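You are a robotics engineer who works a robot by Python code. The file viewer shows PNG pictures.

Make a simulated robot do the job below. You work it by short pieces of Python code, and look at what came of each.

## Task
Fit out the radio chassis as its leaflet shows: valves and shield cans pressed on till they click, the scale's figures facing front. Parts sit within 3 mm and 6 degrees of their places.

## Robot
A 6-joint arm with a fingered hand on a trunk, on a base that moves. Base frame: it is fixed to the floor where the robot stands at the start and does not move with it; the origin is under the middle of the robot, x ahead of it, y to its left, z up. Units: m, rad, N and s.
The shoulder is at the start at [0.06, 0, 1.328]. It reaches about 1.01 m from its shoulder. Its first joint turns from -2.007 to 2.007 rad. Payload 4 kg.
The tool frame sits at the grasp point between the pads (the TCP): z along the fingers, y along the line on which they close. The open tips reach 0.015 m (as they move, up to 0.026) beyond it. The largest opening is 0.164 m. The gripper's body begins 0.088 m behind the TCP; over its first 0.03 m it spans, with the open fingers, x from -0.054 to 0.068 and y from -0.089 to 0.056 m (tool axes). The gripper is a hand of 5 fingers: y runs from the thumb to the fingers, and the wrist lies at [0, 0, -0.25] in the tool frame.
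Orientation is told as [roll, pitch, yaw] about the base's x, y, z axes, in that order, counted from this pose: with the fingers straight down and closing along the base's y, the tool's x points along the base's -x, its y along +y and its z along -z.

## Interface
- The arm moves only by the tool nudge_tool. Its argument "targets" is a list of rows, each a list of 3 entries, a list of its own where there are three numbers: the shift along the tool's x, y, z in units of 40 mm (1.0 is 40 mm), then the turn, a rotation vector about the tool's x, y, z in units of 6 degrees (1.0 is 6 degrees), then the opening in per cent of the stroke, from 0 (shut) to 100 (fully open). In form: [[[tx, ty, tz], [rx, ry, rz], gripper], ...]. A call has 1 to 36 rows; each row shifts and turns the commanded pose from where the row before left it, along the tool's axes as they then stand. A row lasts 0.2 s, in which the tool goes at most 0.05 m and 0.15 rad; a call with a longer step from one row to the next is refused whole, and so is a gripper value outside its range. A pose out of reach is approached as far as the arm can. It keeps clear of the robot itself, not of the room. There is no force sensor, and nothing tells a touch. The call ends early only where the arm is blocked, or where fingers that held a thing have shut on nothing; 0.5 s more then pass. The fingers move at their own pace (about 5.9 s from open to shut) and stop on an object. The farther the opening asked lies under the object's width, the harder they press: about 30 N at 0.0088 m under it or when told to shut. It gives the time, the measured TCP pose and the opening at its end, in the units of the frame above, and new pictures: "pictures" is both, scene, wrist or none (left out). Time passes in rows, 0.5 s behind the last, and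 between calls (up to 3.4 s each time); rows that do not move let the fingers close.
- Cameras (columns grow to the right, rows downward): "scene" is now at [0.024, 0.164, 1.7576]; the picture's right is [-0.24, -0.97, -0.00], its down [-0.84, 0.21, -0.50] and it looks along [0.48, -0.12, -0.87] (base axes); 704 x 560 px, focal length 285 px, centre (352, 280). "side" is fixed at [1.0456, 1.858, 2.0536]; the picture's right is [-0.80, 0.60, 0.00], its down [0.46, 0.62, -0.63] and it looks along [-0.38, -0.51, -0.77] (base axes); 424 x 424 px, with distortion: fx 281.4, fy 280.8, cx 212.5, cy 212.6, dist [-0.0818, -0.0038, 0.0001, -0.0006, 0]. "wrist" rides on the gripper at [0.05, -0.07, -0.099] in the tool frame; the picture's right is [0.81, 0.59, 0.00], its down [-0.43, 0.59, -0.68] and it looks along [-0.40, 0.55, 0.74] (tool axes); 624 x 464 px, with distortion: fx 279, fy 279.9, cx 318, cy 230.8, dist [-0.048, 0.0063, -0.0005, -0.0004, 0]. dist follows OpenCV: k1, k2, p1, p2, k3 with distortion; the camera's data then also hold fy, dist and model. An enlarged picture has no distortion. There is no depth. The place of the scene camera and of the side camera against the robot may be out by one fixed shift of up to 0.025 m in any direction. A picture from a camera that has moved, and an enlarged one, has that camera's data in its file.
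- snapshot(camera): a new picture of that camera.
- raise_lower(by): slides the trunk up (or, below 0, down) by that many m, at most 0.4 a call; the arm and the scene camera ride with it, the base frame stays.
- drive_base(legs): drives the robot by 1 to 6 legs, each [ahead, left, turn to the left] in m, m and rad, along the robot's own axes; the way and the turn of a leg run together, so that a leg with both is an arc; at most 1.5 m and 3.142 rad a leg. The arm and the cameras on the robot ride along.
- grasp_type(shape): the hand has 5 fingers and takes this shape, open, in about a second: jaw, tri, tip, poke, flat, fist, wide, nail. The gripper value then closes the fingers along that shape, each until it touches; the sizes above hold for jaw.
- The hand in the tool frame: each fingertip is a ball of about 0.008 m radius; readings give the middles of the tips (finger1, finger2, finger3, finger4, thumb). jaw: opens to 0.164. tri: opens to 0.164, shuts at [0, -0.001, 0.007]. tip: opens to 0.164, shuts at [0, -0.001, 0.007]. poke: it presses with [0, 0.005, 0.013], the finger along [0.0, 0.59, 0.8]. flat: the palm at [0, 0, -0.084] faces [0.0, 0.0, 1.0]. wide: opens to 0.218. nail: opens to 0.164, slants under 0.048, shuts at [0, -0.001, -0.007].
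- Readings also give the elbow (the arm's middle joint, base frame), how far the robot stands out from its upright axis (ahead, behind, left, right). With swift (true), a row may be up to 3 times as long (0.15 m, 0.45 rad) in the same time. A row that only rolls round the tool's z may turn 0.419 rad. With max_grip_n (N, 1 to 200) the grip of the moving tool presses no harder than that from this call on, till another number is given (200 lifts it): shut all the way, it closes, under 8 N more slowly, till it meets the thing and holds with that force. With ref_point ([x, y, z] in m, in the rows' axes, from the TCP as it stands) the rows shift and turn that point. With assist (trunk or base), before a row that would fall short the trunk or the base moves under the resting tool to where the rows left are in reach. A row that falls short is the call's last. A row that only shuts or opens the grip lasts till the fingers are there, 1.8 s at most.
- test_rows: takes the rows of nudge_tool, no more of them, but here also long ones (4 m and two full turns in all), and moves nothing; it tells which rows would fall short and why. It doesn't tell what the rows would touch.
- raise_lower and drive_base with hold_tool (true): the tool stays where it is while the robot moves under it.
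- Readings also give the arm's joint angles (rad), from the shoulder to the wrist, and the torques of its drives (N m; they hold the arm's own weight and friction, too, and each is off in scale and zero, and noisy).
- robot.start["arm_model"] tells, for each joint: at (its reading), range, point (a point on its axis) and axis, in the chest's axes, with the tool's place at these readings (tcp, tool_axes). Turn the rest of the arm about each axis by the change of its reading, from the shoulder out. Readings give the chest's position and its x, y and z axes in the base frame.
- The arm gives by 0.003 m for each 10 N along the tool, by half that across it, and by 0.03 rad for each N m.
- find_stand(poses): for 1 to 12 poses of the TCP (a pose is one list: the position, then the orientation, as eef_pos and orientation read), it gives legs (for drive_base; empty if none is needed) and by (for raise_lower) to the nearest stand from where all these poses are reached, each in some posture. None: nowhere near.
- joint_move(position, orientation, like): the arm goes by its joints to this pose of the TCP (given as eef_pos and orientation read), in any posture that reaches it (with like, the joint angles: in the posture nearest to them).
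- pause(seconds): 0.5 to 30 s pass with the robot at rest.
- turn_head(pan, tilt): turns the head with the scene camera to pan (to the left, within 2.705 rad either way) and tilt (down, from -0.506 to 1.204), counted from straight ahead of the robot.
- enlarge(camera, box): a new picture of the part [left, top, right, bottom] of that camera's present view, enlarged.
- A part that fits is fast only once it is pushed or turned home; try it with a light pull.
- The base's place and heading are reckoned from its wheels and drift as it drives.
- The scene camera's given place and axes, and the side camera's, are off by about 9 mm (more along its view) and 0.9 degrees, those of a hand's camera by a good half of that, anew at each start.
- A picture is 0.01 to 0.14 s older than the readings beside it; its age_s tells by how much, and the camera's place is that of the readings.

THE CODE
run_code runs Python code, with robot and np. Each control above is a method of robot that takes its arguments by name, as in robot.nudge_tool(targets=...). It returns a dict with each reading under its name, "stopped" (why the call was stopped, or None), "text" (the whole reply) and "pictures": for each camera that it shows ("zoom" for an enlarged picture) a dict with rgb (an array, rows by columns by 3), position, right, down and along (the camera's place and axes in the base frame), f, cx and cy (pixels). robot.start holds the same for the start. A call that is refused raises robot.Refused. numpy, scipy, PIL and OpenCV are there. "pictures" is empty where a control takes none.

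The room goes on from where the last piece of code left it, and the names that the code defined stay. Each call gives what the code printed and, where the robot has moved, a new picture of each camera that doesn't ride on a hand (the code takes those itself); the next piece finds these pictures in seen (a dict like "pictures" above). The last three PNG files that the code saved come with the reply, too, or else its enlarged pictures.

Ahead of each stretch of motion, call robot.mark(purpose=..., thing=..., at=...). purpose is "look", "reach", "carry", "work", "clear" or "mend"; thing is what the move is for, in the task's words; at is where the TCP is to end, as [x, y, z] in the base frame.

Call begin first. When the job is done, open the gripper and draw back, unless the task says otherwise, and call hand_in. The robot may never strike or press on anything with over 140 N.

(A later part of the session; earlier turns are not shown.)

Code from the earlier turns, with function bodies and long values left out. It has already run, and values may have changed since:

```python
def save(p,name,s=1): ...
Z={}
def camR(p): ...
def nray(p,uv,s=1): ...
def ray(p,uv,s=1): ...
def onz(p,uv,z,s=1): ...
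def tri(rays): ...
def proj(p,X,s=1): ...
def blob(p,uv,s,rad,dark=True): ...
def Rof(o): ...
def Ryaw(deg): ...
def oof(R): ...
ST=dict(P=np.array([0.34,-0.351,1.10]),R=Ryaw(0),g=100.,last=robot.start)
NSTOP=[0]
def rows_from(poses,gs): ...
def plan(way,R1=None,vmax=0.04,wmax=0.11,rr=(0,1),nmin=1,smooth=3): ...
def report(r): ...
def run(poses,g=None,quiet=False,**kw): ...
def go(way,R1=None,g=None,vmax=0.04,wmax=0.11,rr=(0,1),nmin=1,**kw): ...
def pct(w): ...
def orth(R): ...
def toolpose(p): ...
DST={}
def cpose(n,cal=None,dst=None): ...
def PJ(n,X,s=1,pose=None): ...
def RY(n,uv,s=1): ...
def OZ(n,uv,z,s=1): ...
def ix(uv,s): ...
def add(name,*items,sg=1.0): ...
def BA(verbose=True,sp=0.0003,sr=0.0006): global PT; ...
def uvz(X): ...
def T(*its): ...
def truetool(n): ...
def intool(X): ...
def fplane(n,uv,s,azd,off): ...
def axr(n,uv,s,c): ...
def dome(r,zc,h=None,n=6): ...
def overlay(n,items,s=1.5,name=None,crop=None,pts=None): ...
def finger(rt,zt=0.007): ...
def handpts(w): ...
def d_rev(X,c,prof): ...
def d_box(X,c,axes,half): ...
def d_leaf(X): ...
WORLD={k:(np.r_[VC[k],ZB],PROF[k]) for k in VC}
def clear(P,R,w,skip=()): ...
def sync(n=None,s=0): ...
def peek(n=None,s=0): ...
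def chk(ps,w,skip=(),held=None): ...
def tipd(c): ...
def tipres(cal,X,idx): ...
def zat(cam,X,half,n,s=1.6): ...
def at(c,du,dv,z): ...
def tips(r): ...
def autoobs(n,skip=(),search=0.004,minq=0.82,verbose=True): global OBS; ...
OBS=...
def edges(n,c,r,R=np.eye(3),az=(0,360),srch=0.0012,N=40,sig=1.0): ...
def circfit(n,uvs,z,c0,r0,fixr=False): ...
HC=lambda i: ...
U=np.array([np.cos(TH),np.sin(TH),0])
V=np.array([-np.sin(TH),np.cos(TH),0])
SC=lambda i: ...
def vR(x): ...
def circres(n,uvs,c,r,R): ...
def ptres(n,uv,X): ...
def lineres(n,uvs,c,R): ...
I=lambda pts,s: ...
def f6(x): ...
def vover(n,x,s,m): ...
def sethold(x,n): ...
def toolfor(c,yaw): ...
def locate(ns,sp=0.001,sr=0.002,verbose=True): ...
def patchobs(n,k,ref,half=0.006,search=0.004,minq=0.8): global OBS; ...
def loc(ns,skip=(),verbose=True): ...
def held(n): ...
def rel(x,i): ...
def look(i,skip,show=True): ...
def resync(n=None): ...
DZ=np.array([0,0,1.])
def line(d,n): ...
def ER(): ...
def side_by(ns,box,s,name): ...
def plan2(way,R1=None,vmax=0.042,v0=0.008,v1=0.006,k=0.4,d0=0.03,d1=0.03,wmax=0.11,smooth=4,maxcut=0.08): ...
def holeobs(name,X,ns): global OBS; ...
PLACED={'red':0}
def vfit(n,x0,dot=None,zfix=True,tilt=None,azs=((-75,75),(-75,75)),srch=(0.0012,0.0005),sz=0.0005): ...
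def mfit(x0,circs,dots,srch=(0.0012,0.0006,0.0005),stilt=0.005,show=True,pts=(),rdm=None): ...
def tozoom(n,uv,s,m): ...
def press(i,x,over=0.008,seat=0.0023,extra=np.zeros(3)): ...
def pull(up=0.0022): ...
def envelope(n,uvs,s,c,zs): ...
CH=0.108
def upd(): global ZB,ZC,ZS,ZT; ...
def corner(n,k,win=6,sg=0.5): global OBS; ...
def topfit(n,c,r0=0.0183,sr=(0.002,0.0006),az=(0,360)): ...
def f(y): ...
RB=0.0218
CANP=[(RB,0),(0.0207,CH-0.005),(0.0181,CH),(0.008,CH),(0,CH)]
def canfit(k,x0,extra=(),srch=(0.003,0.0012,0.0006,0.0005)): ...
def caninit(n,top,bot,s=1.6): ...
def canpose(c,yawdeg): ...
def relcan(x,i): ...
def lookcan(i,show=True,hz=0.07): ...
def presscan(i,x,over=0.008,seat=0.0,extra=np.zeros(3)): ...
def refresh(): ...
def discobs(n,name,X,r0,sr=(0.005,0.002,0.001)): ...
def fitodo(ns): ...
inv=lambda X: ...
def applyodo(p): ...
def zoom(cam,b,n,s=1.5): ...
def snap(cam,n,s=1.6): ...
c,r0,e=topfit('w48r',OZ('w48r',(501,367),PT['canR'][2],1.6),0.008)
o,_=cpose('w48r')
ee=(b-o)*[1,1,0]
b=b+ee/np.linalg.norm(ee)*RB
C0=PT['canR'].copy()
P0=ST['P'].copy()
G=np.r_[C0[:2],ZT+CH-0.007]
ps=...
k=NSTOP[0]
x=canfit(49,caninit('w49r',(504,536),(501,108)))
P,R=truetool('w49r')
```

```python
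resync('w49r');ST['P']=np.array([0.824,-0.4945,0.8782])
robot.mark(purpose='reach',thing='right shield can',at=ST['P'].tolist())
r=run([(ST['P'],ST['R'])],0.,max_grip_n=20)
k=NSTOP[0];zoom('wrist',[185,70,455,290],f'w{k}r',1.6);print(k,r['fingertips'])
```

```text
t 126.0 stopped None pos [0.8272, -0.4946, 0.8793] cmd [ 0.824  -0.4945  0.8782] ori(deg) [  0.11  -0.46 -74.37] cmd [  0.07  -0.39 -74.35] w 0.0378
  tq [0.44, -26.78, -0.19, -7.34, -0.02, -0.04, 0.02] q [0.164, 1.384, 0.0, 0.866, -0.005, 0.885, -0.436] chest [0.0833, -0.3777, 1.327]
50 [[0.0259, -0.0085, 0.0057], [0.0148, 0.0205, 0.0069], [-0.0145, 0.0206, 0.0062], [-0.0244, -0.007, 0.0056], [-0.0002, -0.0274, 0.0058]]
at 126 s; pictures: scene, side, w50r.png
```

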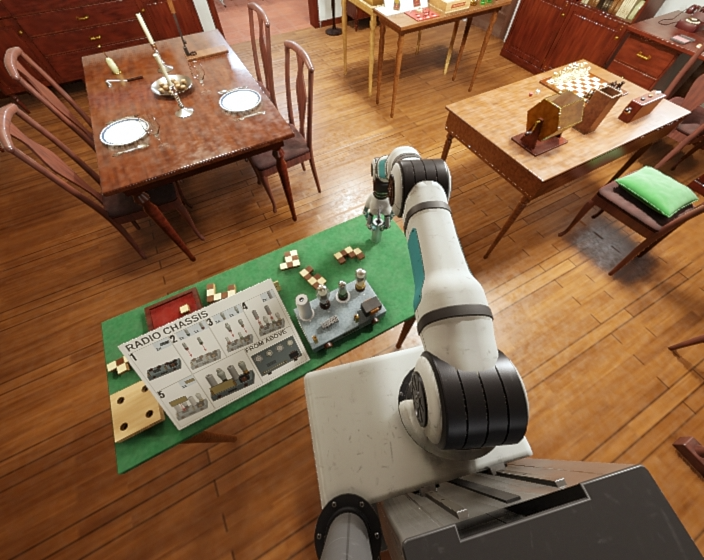

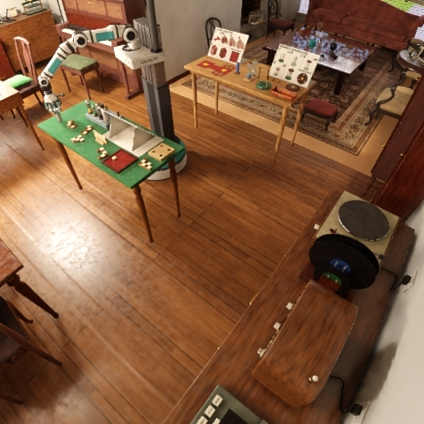

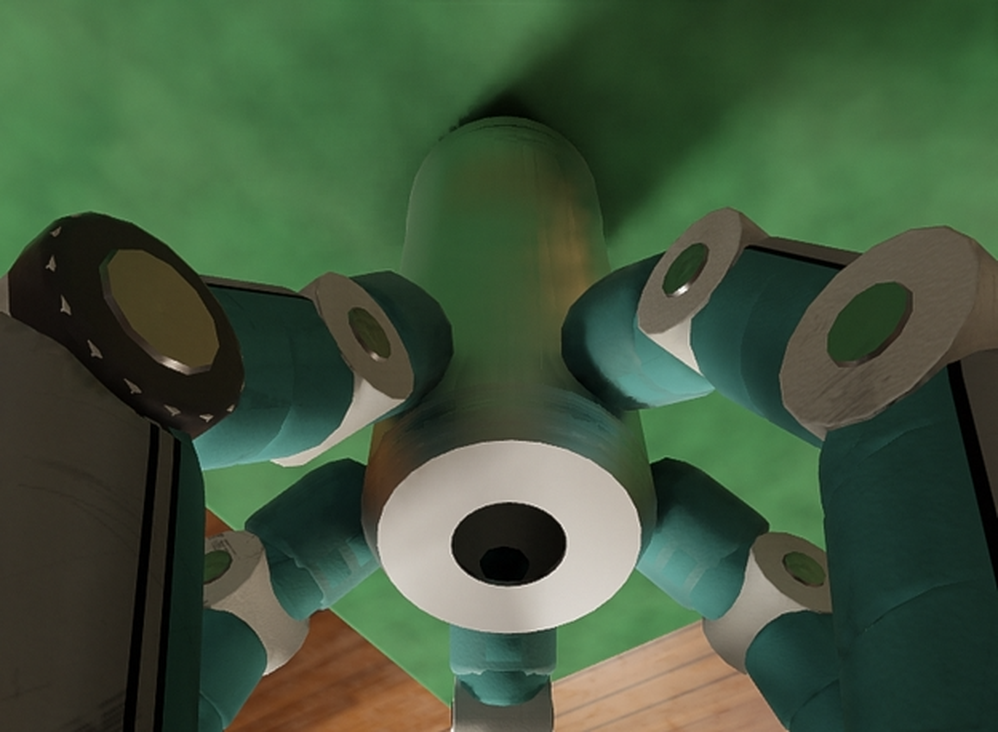

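```python
DST[('wrist',50)]=np.zeros(6)
x=canfit(50,caninit('w50r',(508,545),(501,116)))
P,R=truetool('w50r');ST['hp']=R.T@(x[:3]-P);ST['hR']=R.T@vR(x);print(ST['hp'],ST['hR'][:,2],P,np.degrees(oof(R)))
WORLD.pop('canR',None);print(WORLD.keys(),PLACED)
S=np.r_[SC(2)[:2],ZC]
for y in [-78,-76,-75,-74,-73,-72,-70,-42,-40,-38]:
    print(y,[clear(*canpose(S,y),w,['green']) for w in (0.037,0.048)])
Pg,Rg=canpose(S+DZ*0.108,-74.3);print(Pg)
ps=plan2([ST['P']+DZ*0.12,np.r_[Pg[:2]+U[:2]*0.06-V[:2]*0.03,1.085],np.r_[Pg[:2],1.075],Pg],Rg)
chk(ps,0.037,skip=['green'],held=(0.1,0.022))
print({k:(v[0],max(z for r,z in v[1])) for k,v in WORLD.items()})
```

```text
mfit [ 0.825  -0.4964  0.778 ] [ -0.15  -0.11 195.01] [(30, 0.01, 0.03), (30, -0.02, 0.02), (28, -0.01, 0.04)]
[0.0004 0.0011 0.0997] [-0.0039  0.0005 -1.    ] [ 0.8237 -0.4964  0.8778] [  0.0915  -0.4019 -74.3464]
dict_keys(['red', 'green', 'yellow', 'black', 'canL']) {'red': 0, 'green': 2, 'yellow': 3, 'black': 1, 'canL': 0}
-78 [{'leaf': (135.3, 'f1.0'), 'yellow': (7.5, 'f4.1'), 'black': (2.4, 'f1.1')}, {'leaf': (132.3, 'f1.0'), 'yellow': (4.9, 'f4.1'), 'black': (0.1, 'f1.1')}]
-76 [{'leaf': (136.2, 'f1.0'), 'yellow': (6.4, 'f4.1'), 'black': (3.8, 'f1.1')}, {'leaf': (133.2, 'f1.0'), 'yellow': (3.6, 'f4.1'), 'black': (1.7, 'f1.1')}]
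-75 [{'leaf': (136.7, 'f1.0'), 'yellow': (5.9, 'f4.1'), 'black': (4.5, 'f1.1')}, {'leaf': (133.8, 'f1.0'), 'yellow': (3.0, 'f4.1'), 'black': (2.4, 'f1.1')}]
-74 [{'leaf': (137.2, 'f1.0'), 'yellow': (5.4, 'f4.1'), 'black': (5.2, 'f1.1')}, {'leaf': (134.3, 'f1.0'), 'yellow': (2.4, 'f4.1'), 'black': (3.3, 'f1.1')}]
-73 [{'leaf': (137.7, 'f1.0'), 'yellow': (5.0, 'f4.1'), 'black': (5.9, 'f1.1')}, {'leaf': (134.9, 'f1.0'), 'yellow': (1.8, 'f4.1'), 'black': (4.1, 'f1.1')}]
-72 [{'leaf': (138.2, 'f1.0'), 'yellow': (4.5, 'f4.1'), 'black': (6.6, 'f1.1')}, {'leaf': (135.4, 'f1.0'), 'yellow': (1.2, 'f4.1'), 'black': (4.9, 'f1.1')}]
-70 [{'leaf': (139.4, 'f1.0'), 'yellow': (3.7, 'f4.1'), 'black': (8.2, 'f1.1')}, {'leaf': (136.6, 'f1.0'), 'yellow': (0.2, 'f4.1'), 'black': (6.7, 'f1.1')}]
-42 [{'leaf': (133.7, 'f2.0'), 'yellow': (3.2, 'f4.1'), 'black': (6.1, 'f2.1')}, {'leaf': (130.3, 'f2.0'), 'yellow': (-0.3, 'f4.1'), 'black': (4.1, 'f2.1')}]
-40 [{'leaf': (133.2, 'f2.0'), 'yellow': (4.0, 'f4.1'), 'black': (4.7, 'f2.1')}, {'leaf': (129.7, 'f2.0'), 'yellow': (0.7, 'f4.1'), 'black': (2.6, 'f2.1')}]
-38 [{'leaf': (132.7, 'f2.0'), 'yellow': (4.9, 'f4.1'), 'black': (3.5, 'f2.1')}, {'leaf': (129.2, 'f2.0'), 'yellow': (1.9, 'f4.1'), 'black': (1.1, 'f2.1')}]
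[ 0.5739 -0.2974  1.0302]
rows 17 {'leaf': (168.6, 'f2.1', [0.574, -0.297, 1.03]), 'held-leaf': (174.7, '', [0.574, -0.297, 1.03])}
every row is in reach
{'red': (array([ 0.5385, -0.162 ,  0.8368]), np.float64(0.082)), 'green': (array([ 0.575 , -0.2971,  0.8368]), np.float64(0.082)), 'yellow': (array([ 0.5933, -0.3648,  0.8368]), np.float64(0.10200000000000001)), 'black': (array([ 0.5567, -0.2296,  0.8368]), np.float64(0.11570000000000001)), 'canL': (array([ 0.5385, -0.162 ,  0.8224]), 0.108)}
at 126 s; pictures: scene, side
```

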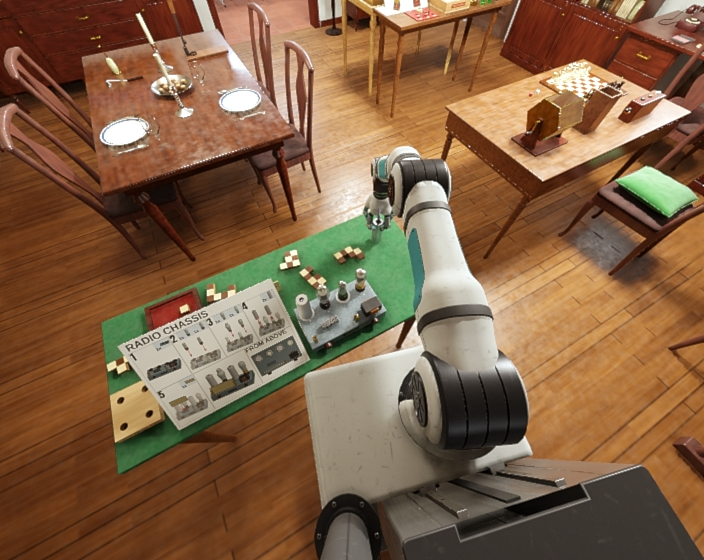

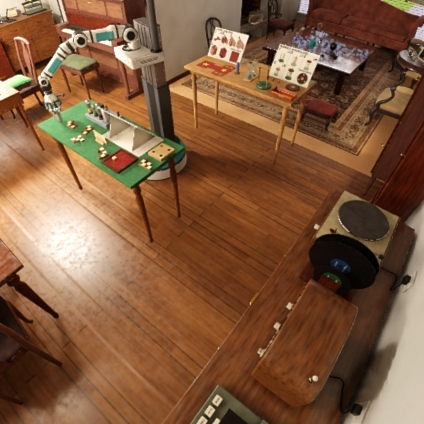

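```python
Pg,Rg=canpose(S+DZ*0.108,-74.5)
ps=plan2([ST['P']+DZ*0.13,np.r_[Pg[:2],1.09],Pg],Rg)
chk(ps,0.037,skip=[],held=(0.1,0.022))
robot.mark(purpose='carry',thing='right shield can',at=canpose(S,-74.5)[0].tolist())
r=run(ps)
x=lookcan(2)
```

```text
rows 17 {'leaf': (168.7, 'f2.1', [0.574, -0.297, 1.03]), 'held-leaf': (174.7, '', [0.574, -0.297, 1.03]), 'held-green': (0.4, '', [0.574, -0.297, 1.03])}
every row is in reach
t 129.9 stopped None pos [0.5766, -0.2977, 1.0312] cmd [ 0.5739 -0.2974  1.0302] ori(deg) [  0.11  -0.06 -74.54] cmd [  0.03  -0.22 -74.5 ] w 0.0378
  tq [-0.02, -15.87, -0.08, -5.32, 0.02, -0.11, 0.14] q [-0.183, 0.517, 0.0, 2.11, 0.002, 0.513, -0.094] chest [0.0822, -0.3765, 1.3283]
('wrist', 51) 5 [-0.      0.0004  0.0008 -0.0009 -0.0007  0.0008] res 0.5 0.79
('scene', 51) 3 [-0.      0.      0.0001 -0.0001 -0.0002 -0.0002] res 0.13 0.32
mfit [ 0.5764 -0.2973  0.9317] [  0.05  -0.28 194.95] [(30, 0.01, 0.02), (30, -0.02, 0.02), (26, -0.0, 0.04)]
can bottom uvz mm [  1.35  -0.49 109.31] top [  0.82  -0.45 217.31]
  tool [ 0.575  -0.2977  1.0312] err mm [ 1.13 -0.31  1.01] deg [ 0.23 -0.05  0.09] inhand [0.0001 0.0012 0.0994] [ 0.0003 -0.0025 -1.    ]
at 130 s; pictures: scene, side, w51a_o.png, c51_o.png, s51_o.png
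```

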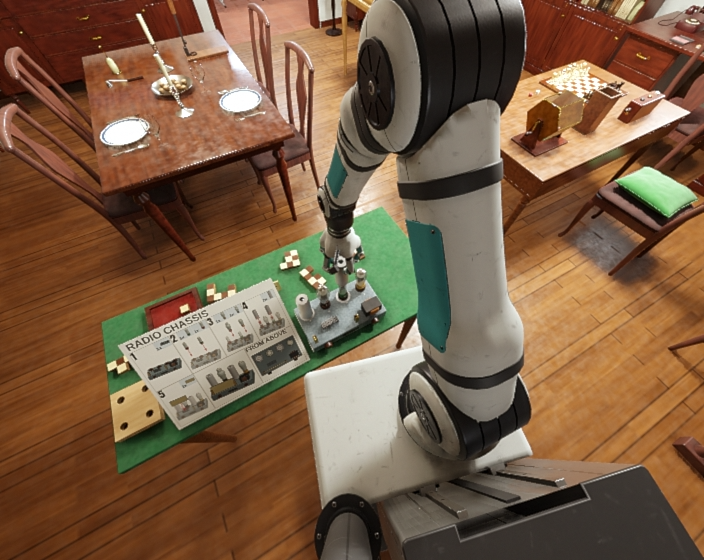

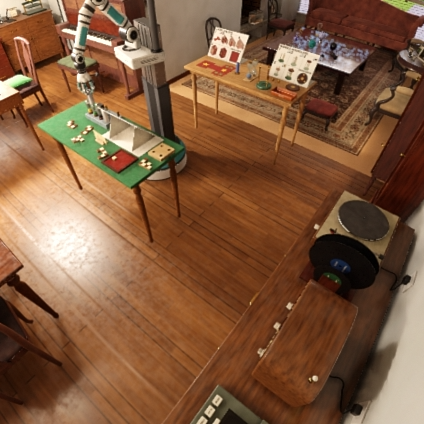

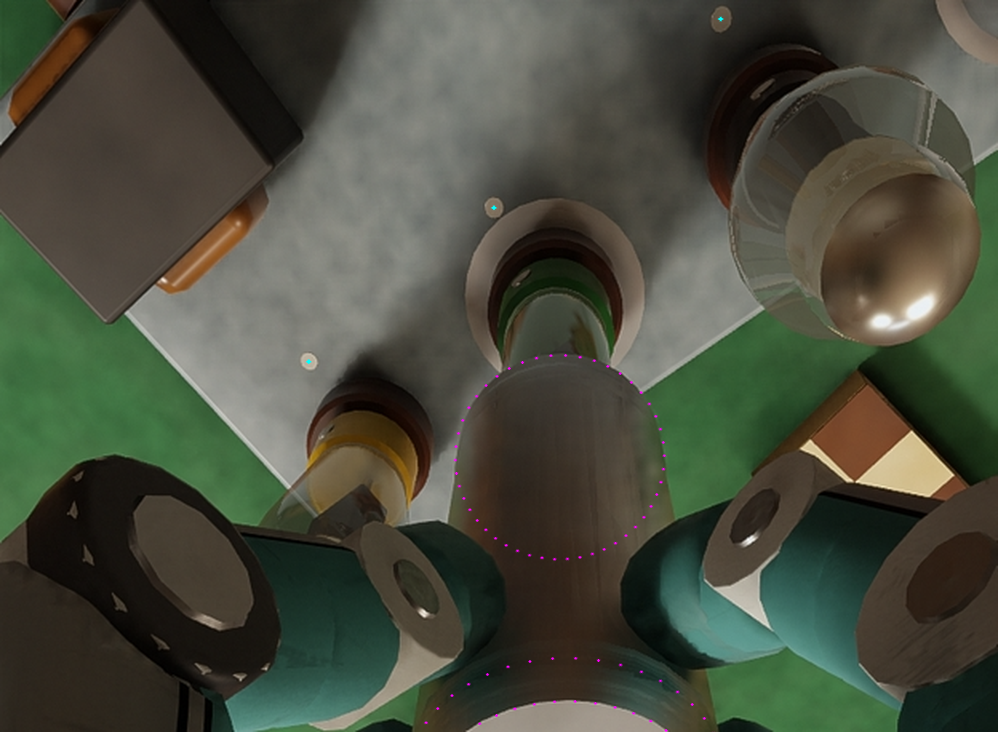

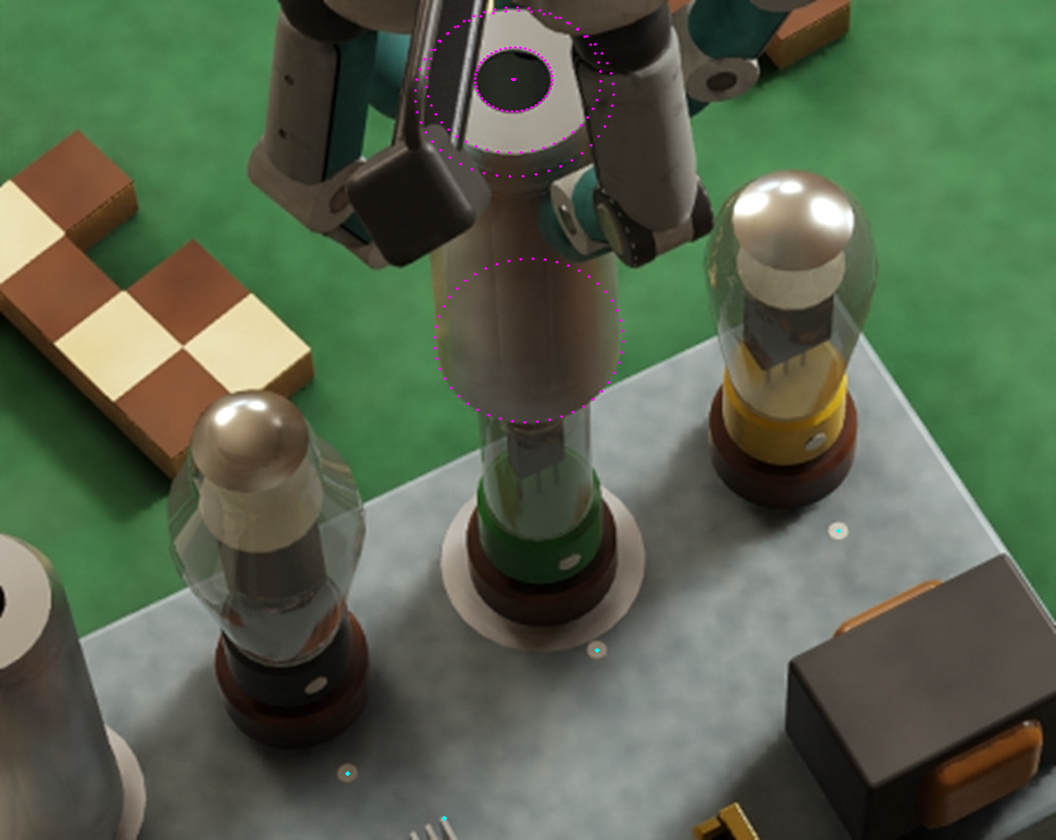

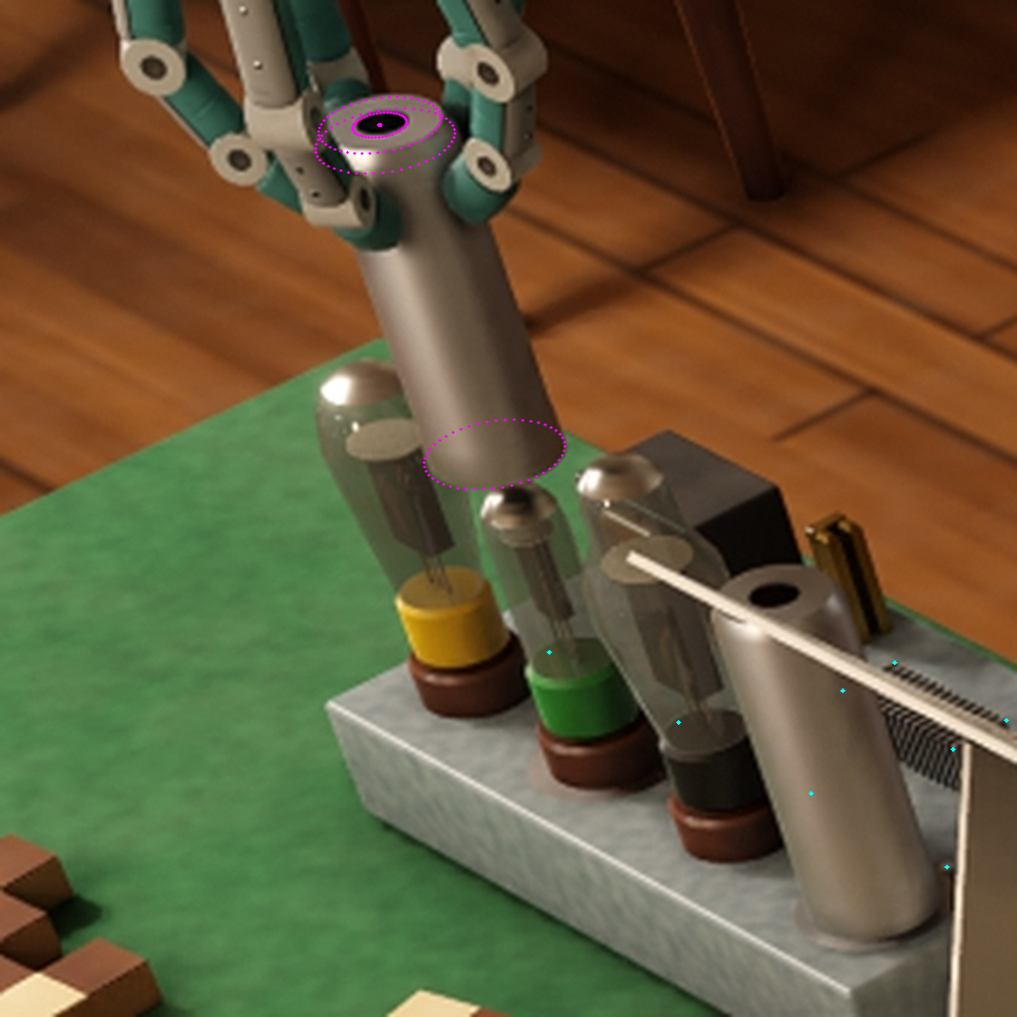

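```python
sethold(x,'w51a')
P1,R1=canpose(S+DZ*0.021,-74.5);Pm,_=canpose(S+DZ*0.100,-74.5)
ps=plan2([Pm,P1],R1,vmax=0.02,v0=0.005,v1=0.005,d0=0,d1=0)
chk(ps,0.037,skip=['green'])
r=run(ps)
x=lookcan(2,hz=0.055)
```

```text
rows 8 {'leaf': (141.8, 'f1.0', [0.574, -0.298, 0.943]), 'black': (11.6, 'f1.1', [0.574, -0.298, 0.943])}
every row is in reach
t 131.9 stopped None pos [0.5754, -0.2982, 0.9425] cmd [ 0.5741 -0.2975  0.9429] ori(deg) [ -0.11  -0.17 -74.94] cmd [ -0.14   0.02 -74.5 ] w 0.0381
  tq [0.13, -18.1, -0.24, -4.46, -0.04, -0.11, 0.1] q [-0.185, 0.745, 0.0, 2.051, 0.0, 0.346, -0.082] chest [0.0825, -0.3764, 1.3283]
('wrist', 52) 4 [ 0.0006 -0.0007 -0.0004  0.0007  0.0006  0.0001] res 0.19 0.4
('scene', 52) 4 [-0.0002 -0.0002  0.     -0.0003  0.      0.0004] res 1.14 5.02
mfit [ 0.5751 -0.297   0.8421] [  0.11  -0.04 194.47] [(30, 0.01, 0.02), (30, -0.02, 0.02), (26, -0.01, 0.04)]
can bottom uvz mm [ 0.1   0.14 19.65] top [ -0.03  -0.03 127.65]
  tool [ 0.5741 -0.2975  0.9415] err mm [ 0.02  0.01 -1.34] deg [ 0.02 -0.07 -0.39] inhand [0.0002 0.0012 0.0995] [-0.0013 -0.0024 -1.    ]
at 132 s; pictures: scene, side, w52a_o.png, c52_o.png, s52_o.png
```

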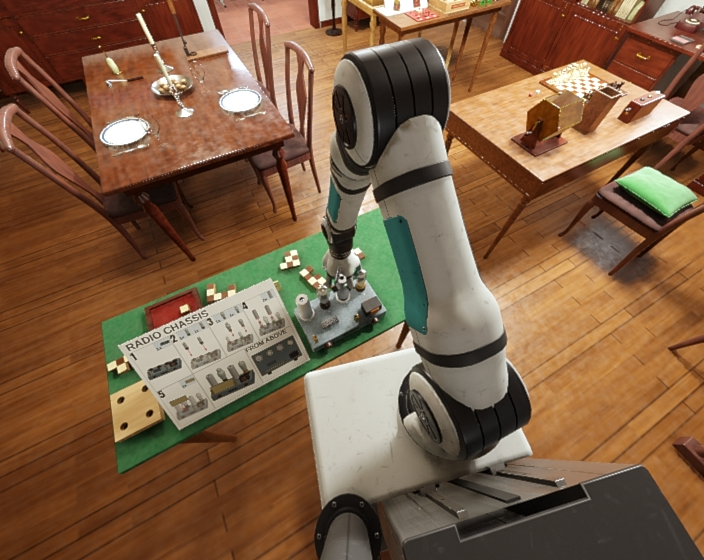

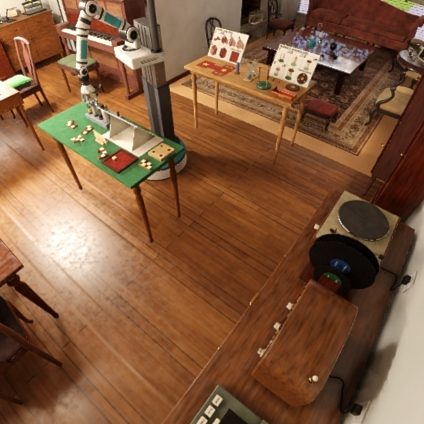

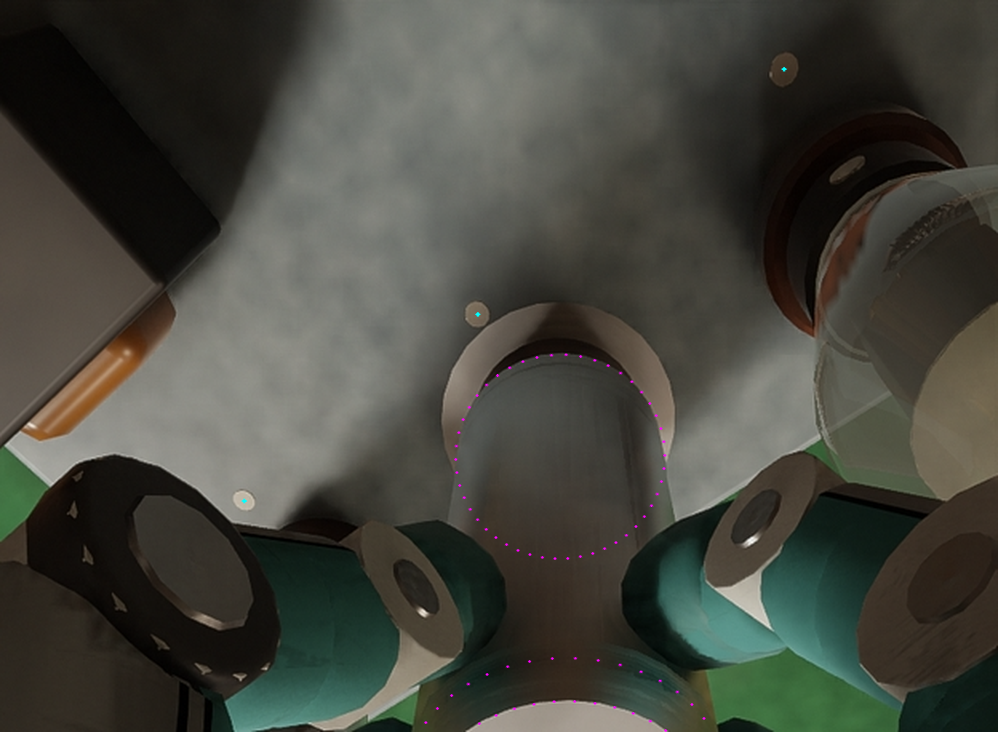

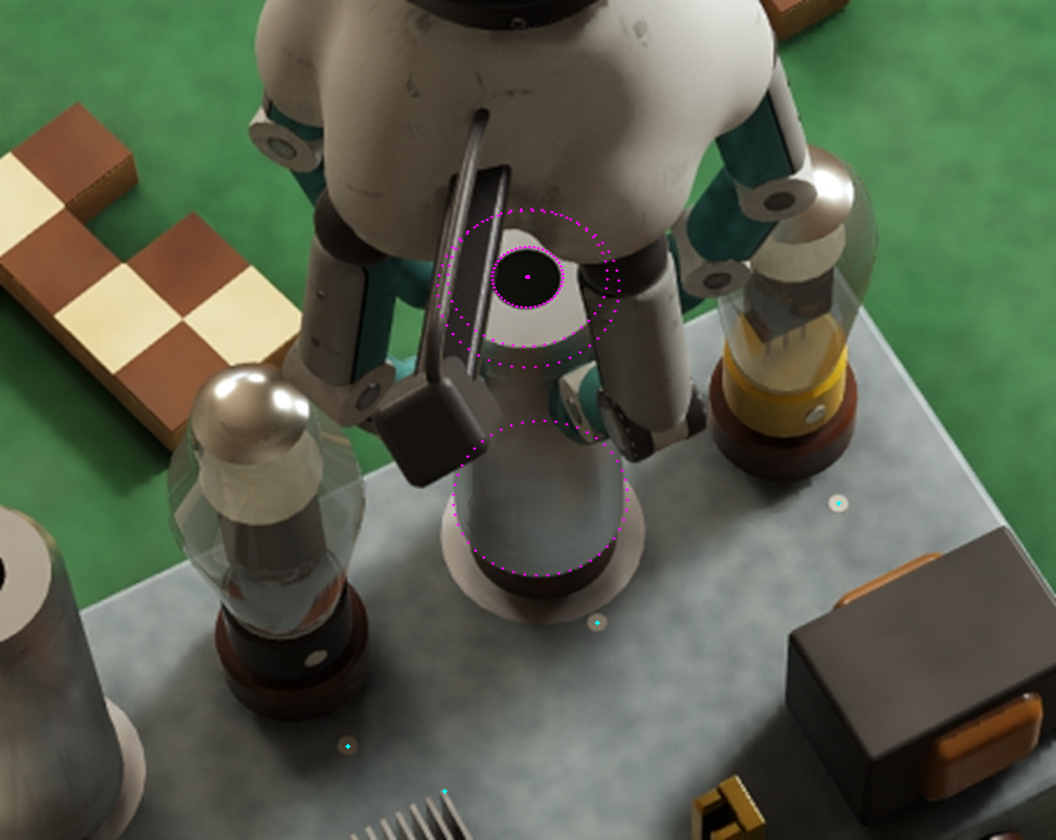

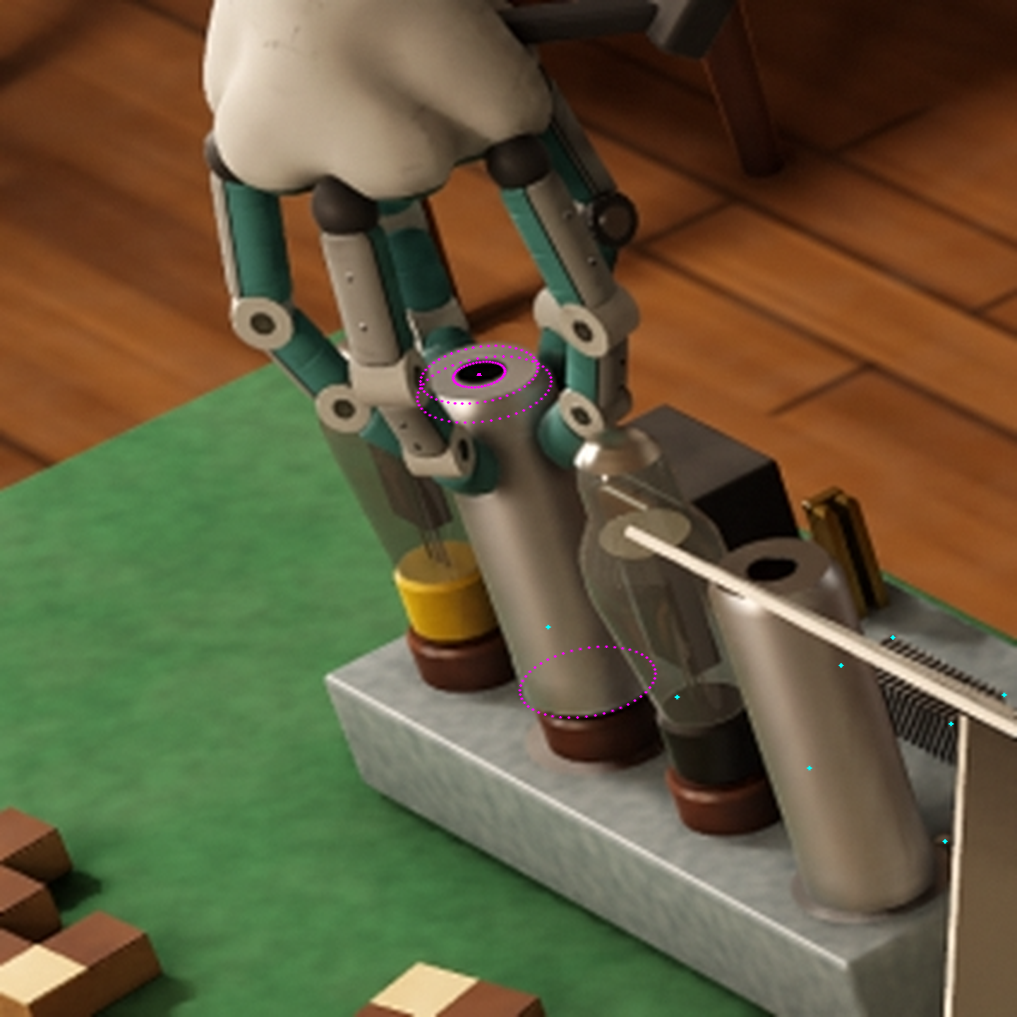

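```python
sethold(x,'w52a')
robot.mark(purpose='work',thing='right shield can',at=canpose(S,-74.5)[0].tolist())
r=presscan(2,x)
x=lookcan(2,hz=0.055)
```

```text
t 133.8 stopped None pos [0.5759, -0.2979, 0.9231] cmd [ 0.5732 -0.2972  0.9139] ori(deg) [  0.06  -0.17 -75.06] cmd [ -0.07   0.01 -74.89] w 0.0381
  tq [-0.57, -11.65, -0.02, -2.02, 0.16, -0.47, 0.03] q [-0.187, 0.801, 0.0, 2.025, -0.005, 0.314, -0.077] chest [0.0806, -0.3783, 1.3281]
('wrist', 53) 2 [-0.0005  0.0001  0.0002 -0.0001 -0.0004 -0.0002] res 0.15 0.28
('scene', 53) 4 [-0.0002 -0.0002  0.0002 -0.0004 -0.      0.0007] res 1.19 4.25
mfit [ 0.5759 -0.2972  0.8214] [ -0.01   0.2  194.41] [(30, 0.01, 0.02), (30, -0.02, 0.02), (27, -0.01, 0.05)]
can bottom uvz mm [ 0.88 -0.31 -1.05] top [  1.26  -0.38 106.95]
  tool [ 0.5752 -0.2973  0.9201] err mm [ 2.03 -0.11  6.17] deg [-0.09 -0.07 -0.05] inhand [0.0001 0.0008 0.0987] [-0.0023  0.003  -1.    ]
at 134 s; pictures: scene, side, w53a_o.png, c53_o.png, s53_o.png
```

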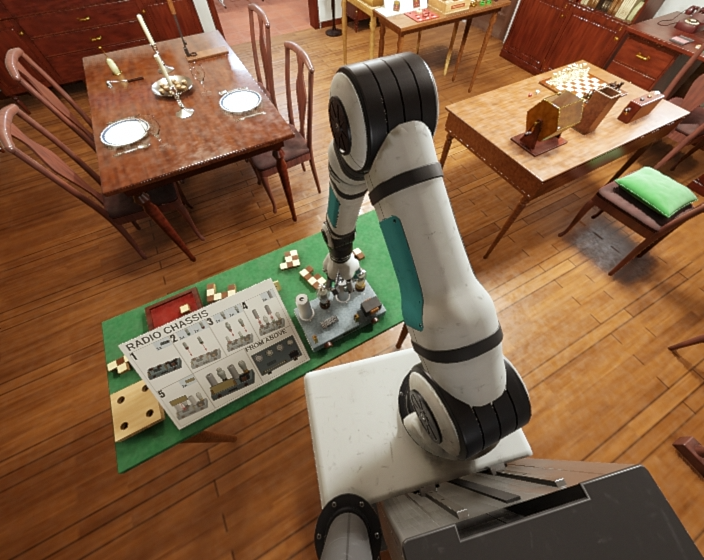

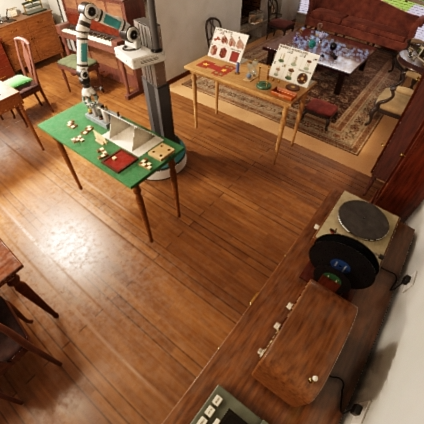

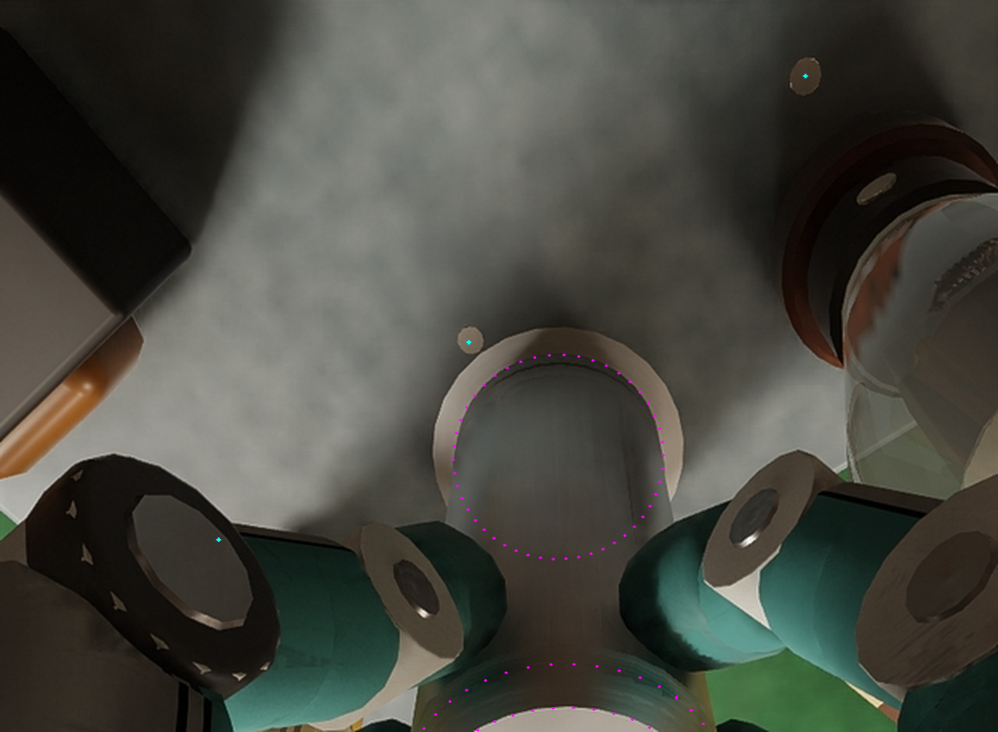

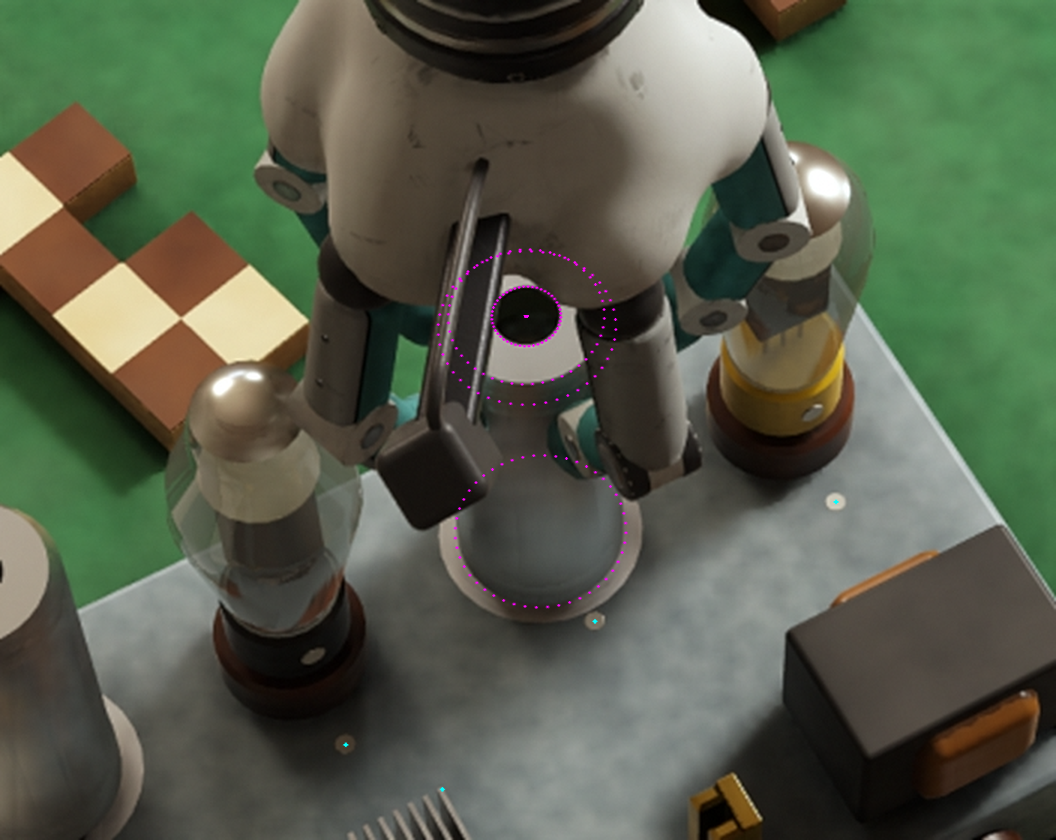

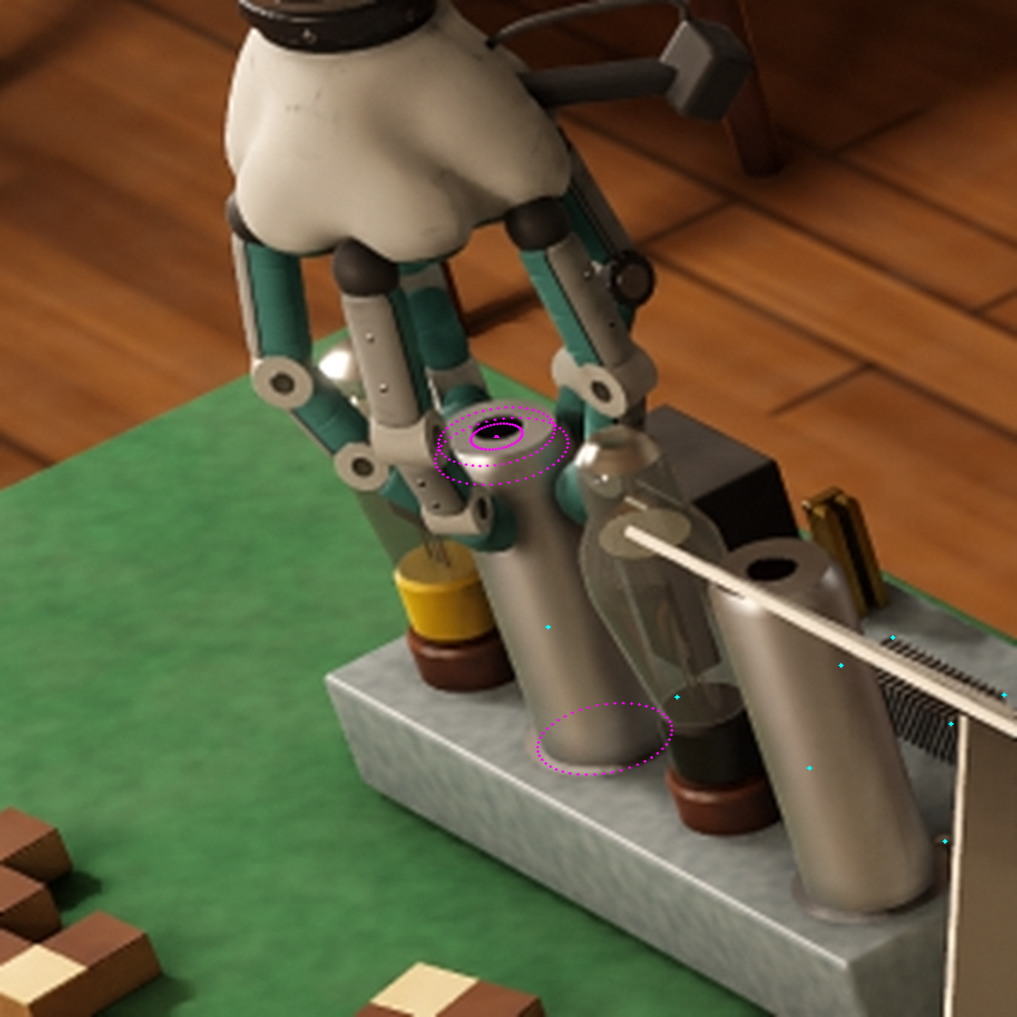

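```python
r=pull(0.0026)
x=lookcan(2,hz=0.055)
def cantop(n,i):
    c=np.r_[SC(i)[:2],ZC+CH];q=PJ(n,c,1);im=np.asarray(Z[n]['rgb']).astype(float).mean(2)
    x0,y0=int(q[0]),int(q[1]);w=im[y0-9:y0+10,x0-15:x0+16];m=np.clip(80-w,0,None);yy,xx=np.mgrid[y0-9:y0+10,x0-15:x0+16]
    return np.array([(m*xx).sum(),(m*yy).sum()])/m.sum()-q, (PJ(n,c+DZ*0.001,1)-q)
for n in['s53','s54']: print(n,cantop(n,2),cantop(n,0))
```

```text
t 134.7 stopped None pos [0.575, -0.2973, 0.9243] cmd [ 0.574  -0.2977  0.9245] ori(deg) [ -0.34  -0.11 -74.89] cmd [ -0.07   0.01 -74.89] w 0.0378
  tq [-0.09, -20.44, 0.31, -4.19, 0.1, 0.05, -0.03] q [-0.185, 0.794, 0.0, 2.032, -0.003, 0.318, -0.079] chest [0.082, -0.3762, 1.3281]
('wrist', 54) 2 [ 0.0004  0.0002  0.     -0.0001  0.0003  0.0002] res 0.37 0.75
('scene', 54) 3 [-0.0001  0.0001  0.     -0.0002 -0.0002 -0.0002] res 0.45 0.88
mfit [ 0.5754 -0.2976  0.8237] [  0.07   0.12 194.42] [(30, 0.01, 0.02), (30, -0.02, 0.03), (28, -0.02, 0.06)]
can bottom uvz mm [ 0.27 -0.56  1.24] top [  0.46  -0.75 109.23]
  tool [ 0.5745 -0.2978  0.9232] err mm [ 0.44 -0.19 -1.29] deg [-0.04  0.1  -0.05] inhand [-0.      0.0013  0.0995] [-0.0017 -0.0014 -1.    ]
s53 (array([-0.6235, -1.672 ]), array([-0.4296, -1.2147])) (array([-0.9869, -3.2471]), array([-0.3976, -1.2239]))
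s54 (array([-0.6414, -1.7066]), array([-0.4296, -1.2147])) (array([-0.8465, -3.1776]), array([-0.3976, -1.2239]))
at 135 s; pictures: scene, side, w54a_o.png, c54_o.png, s54_o.png
```

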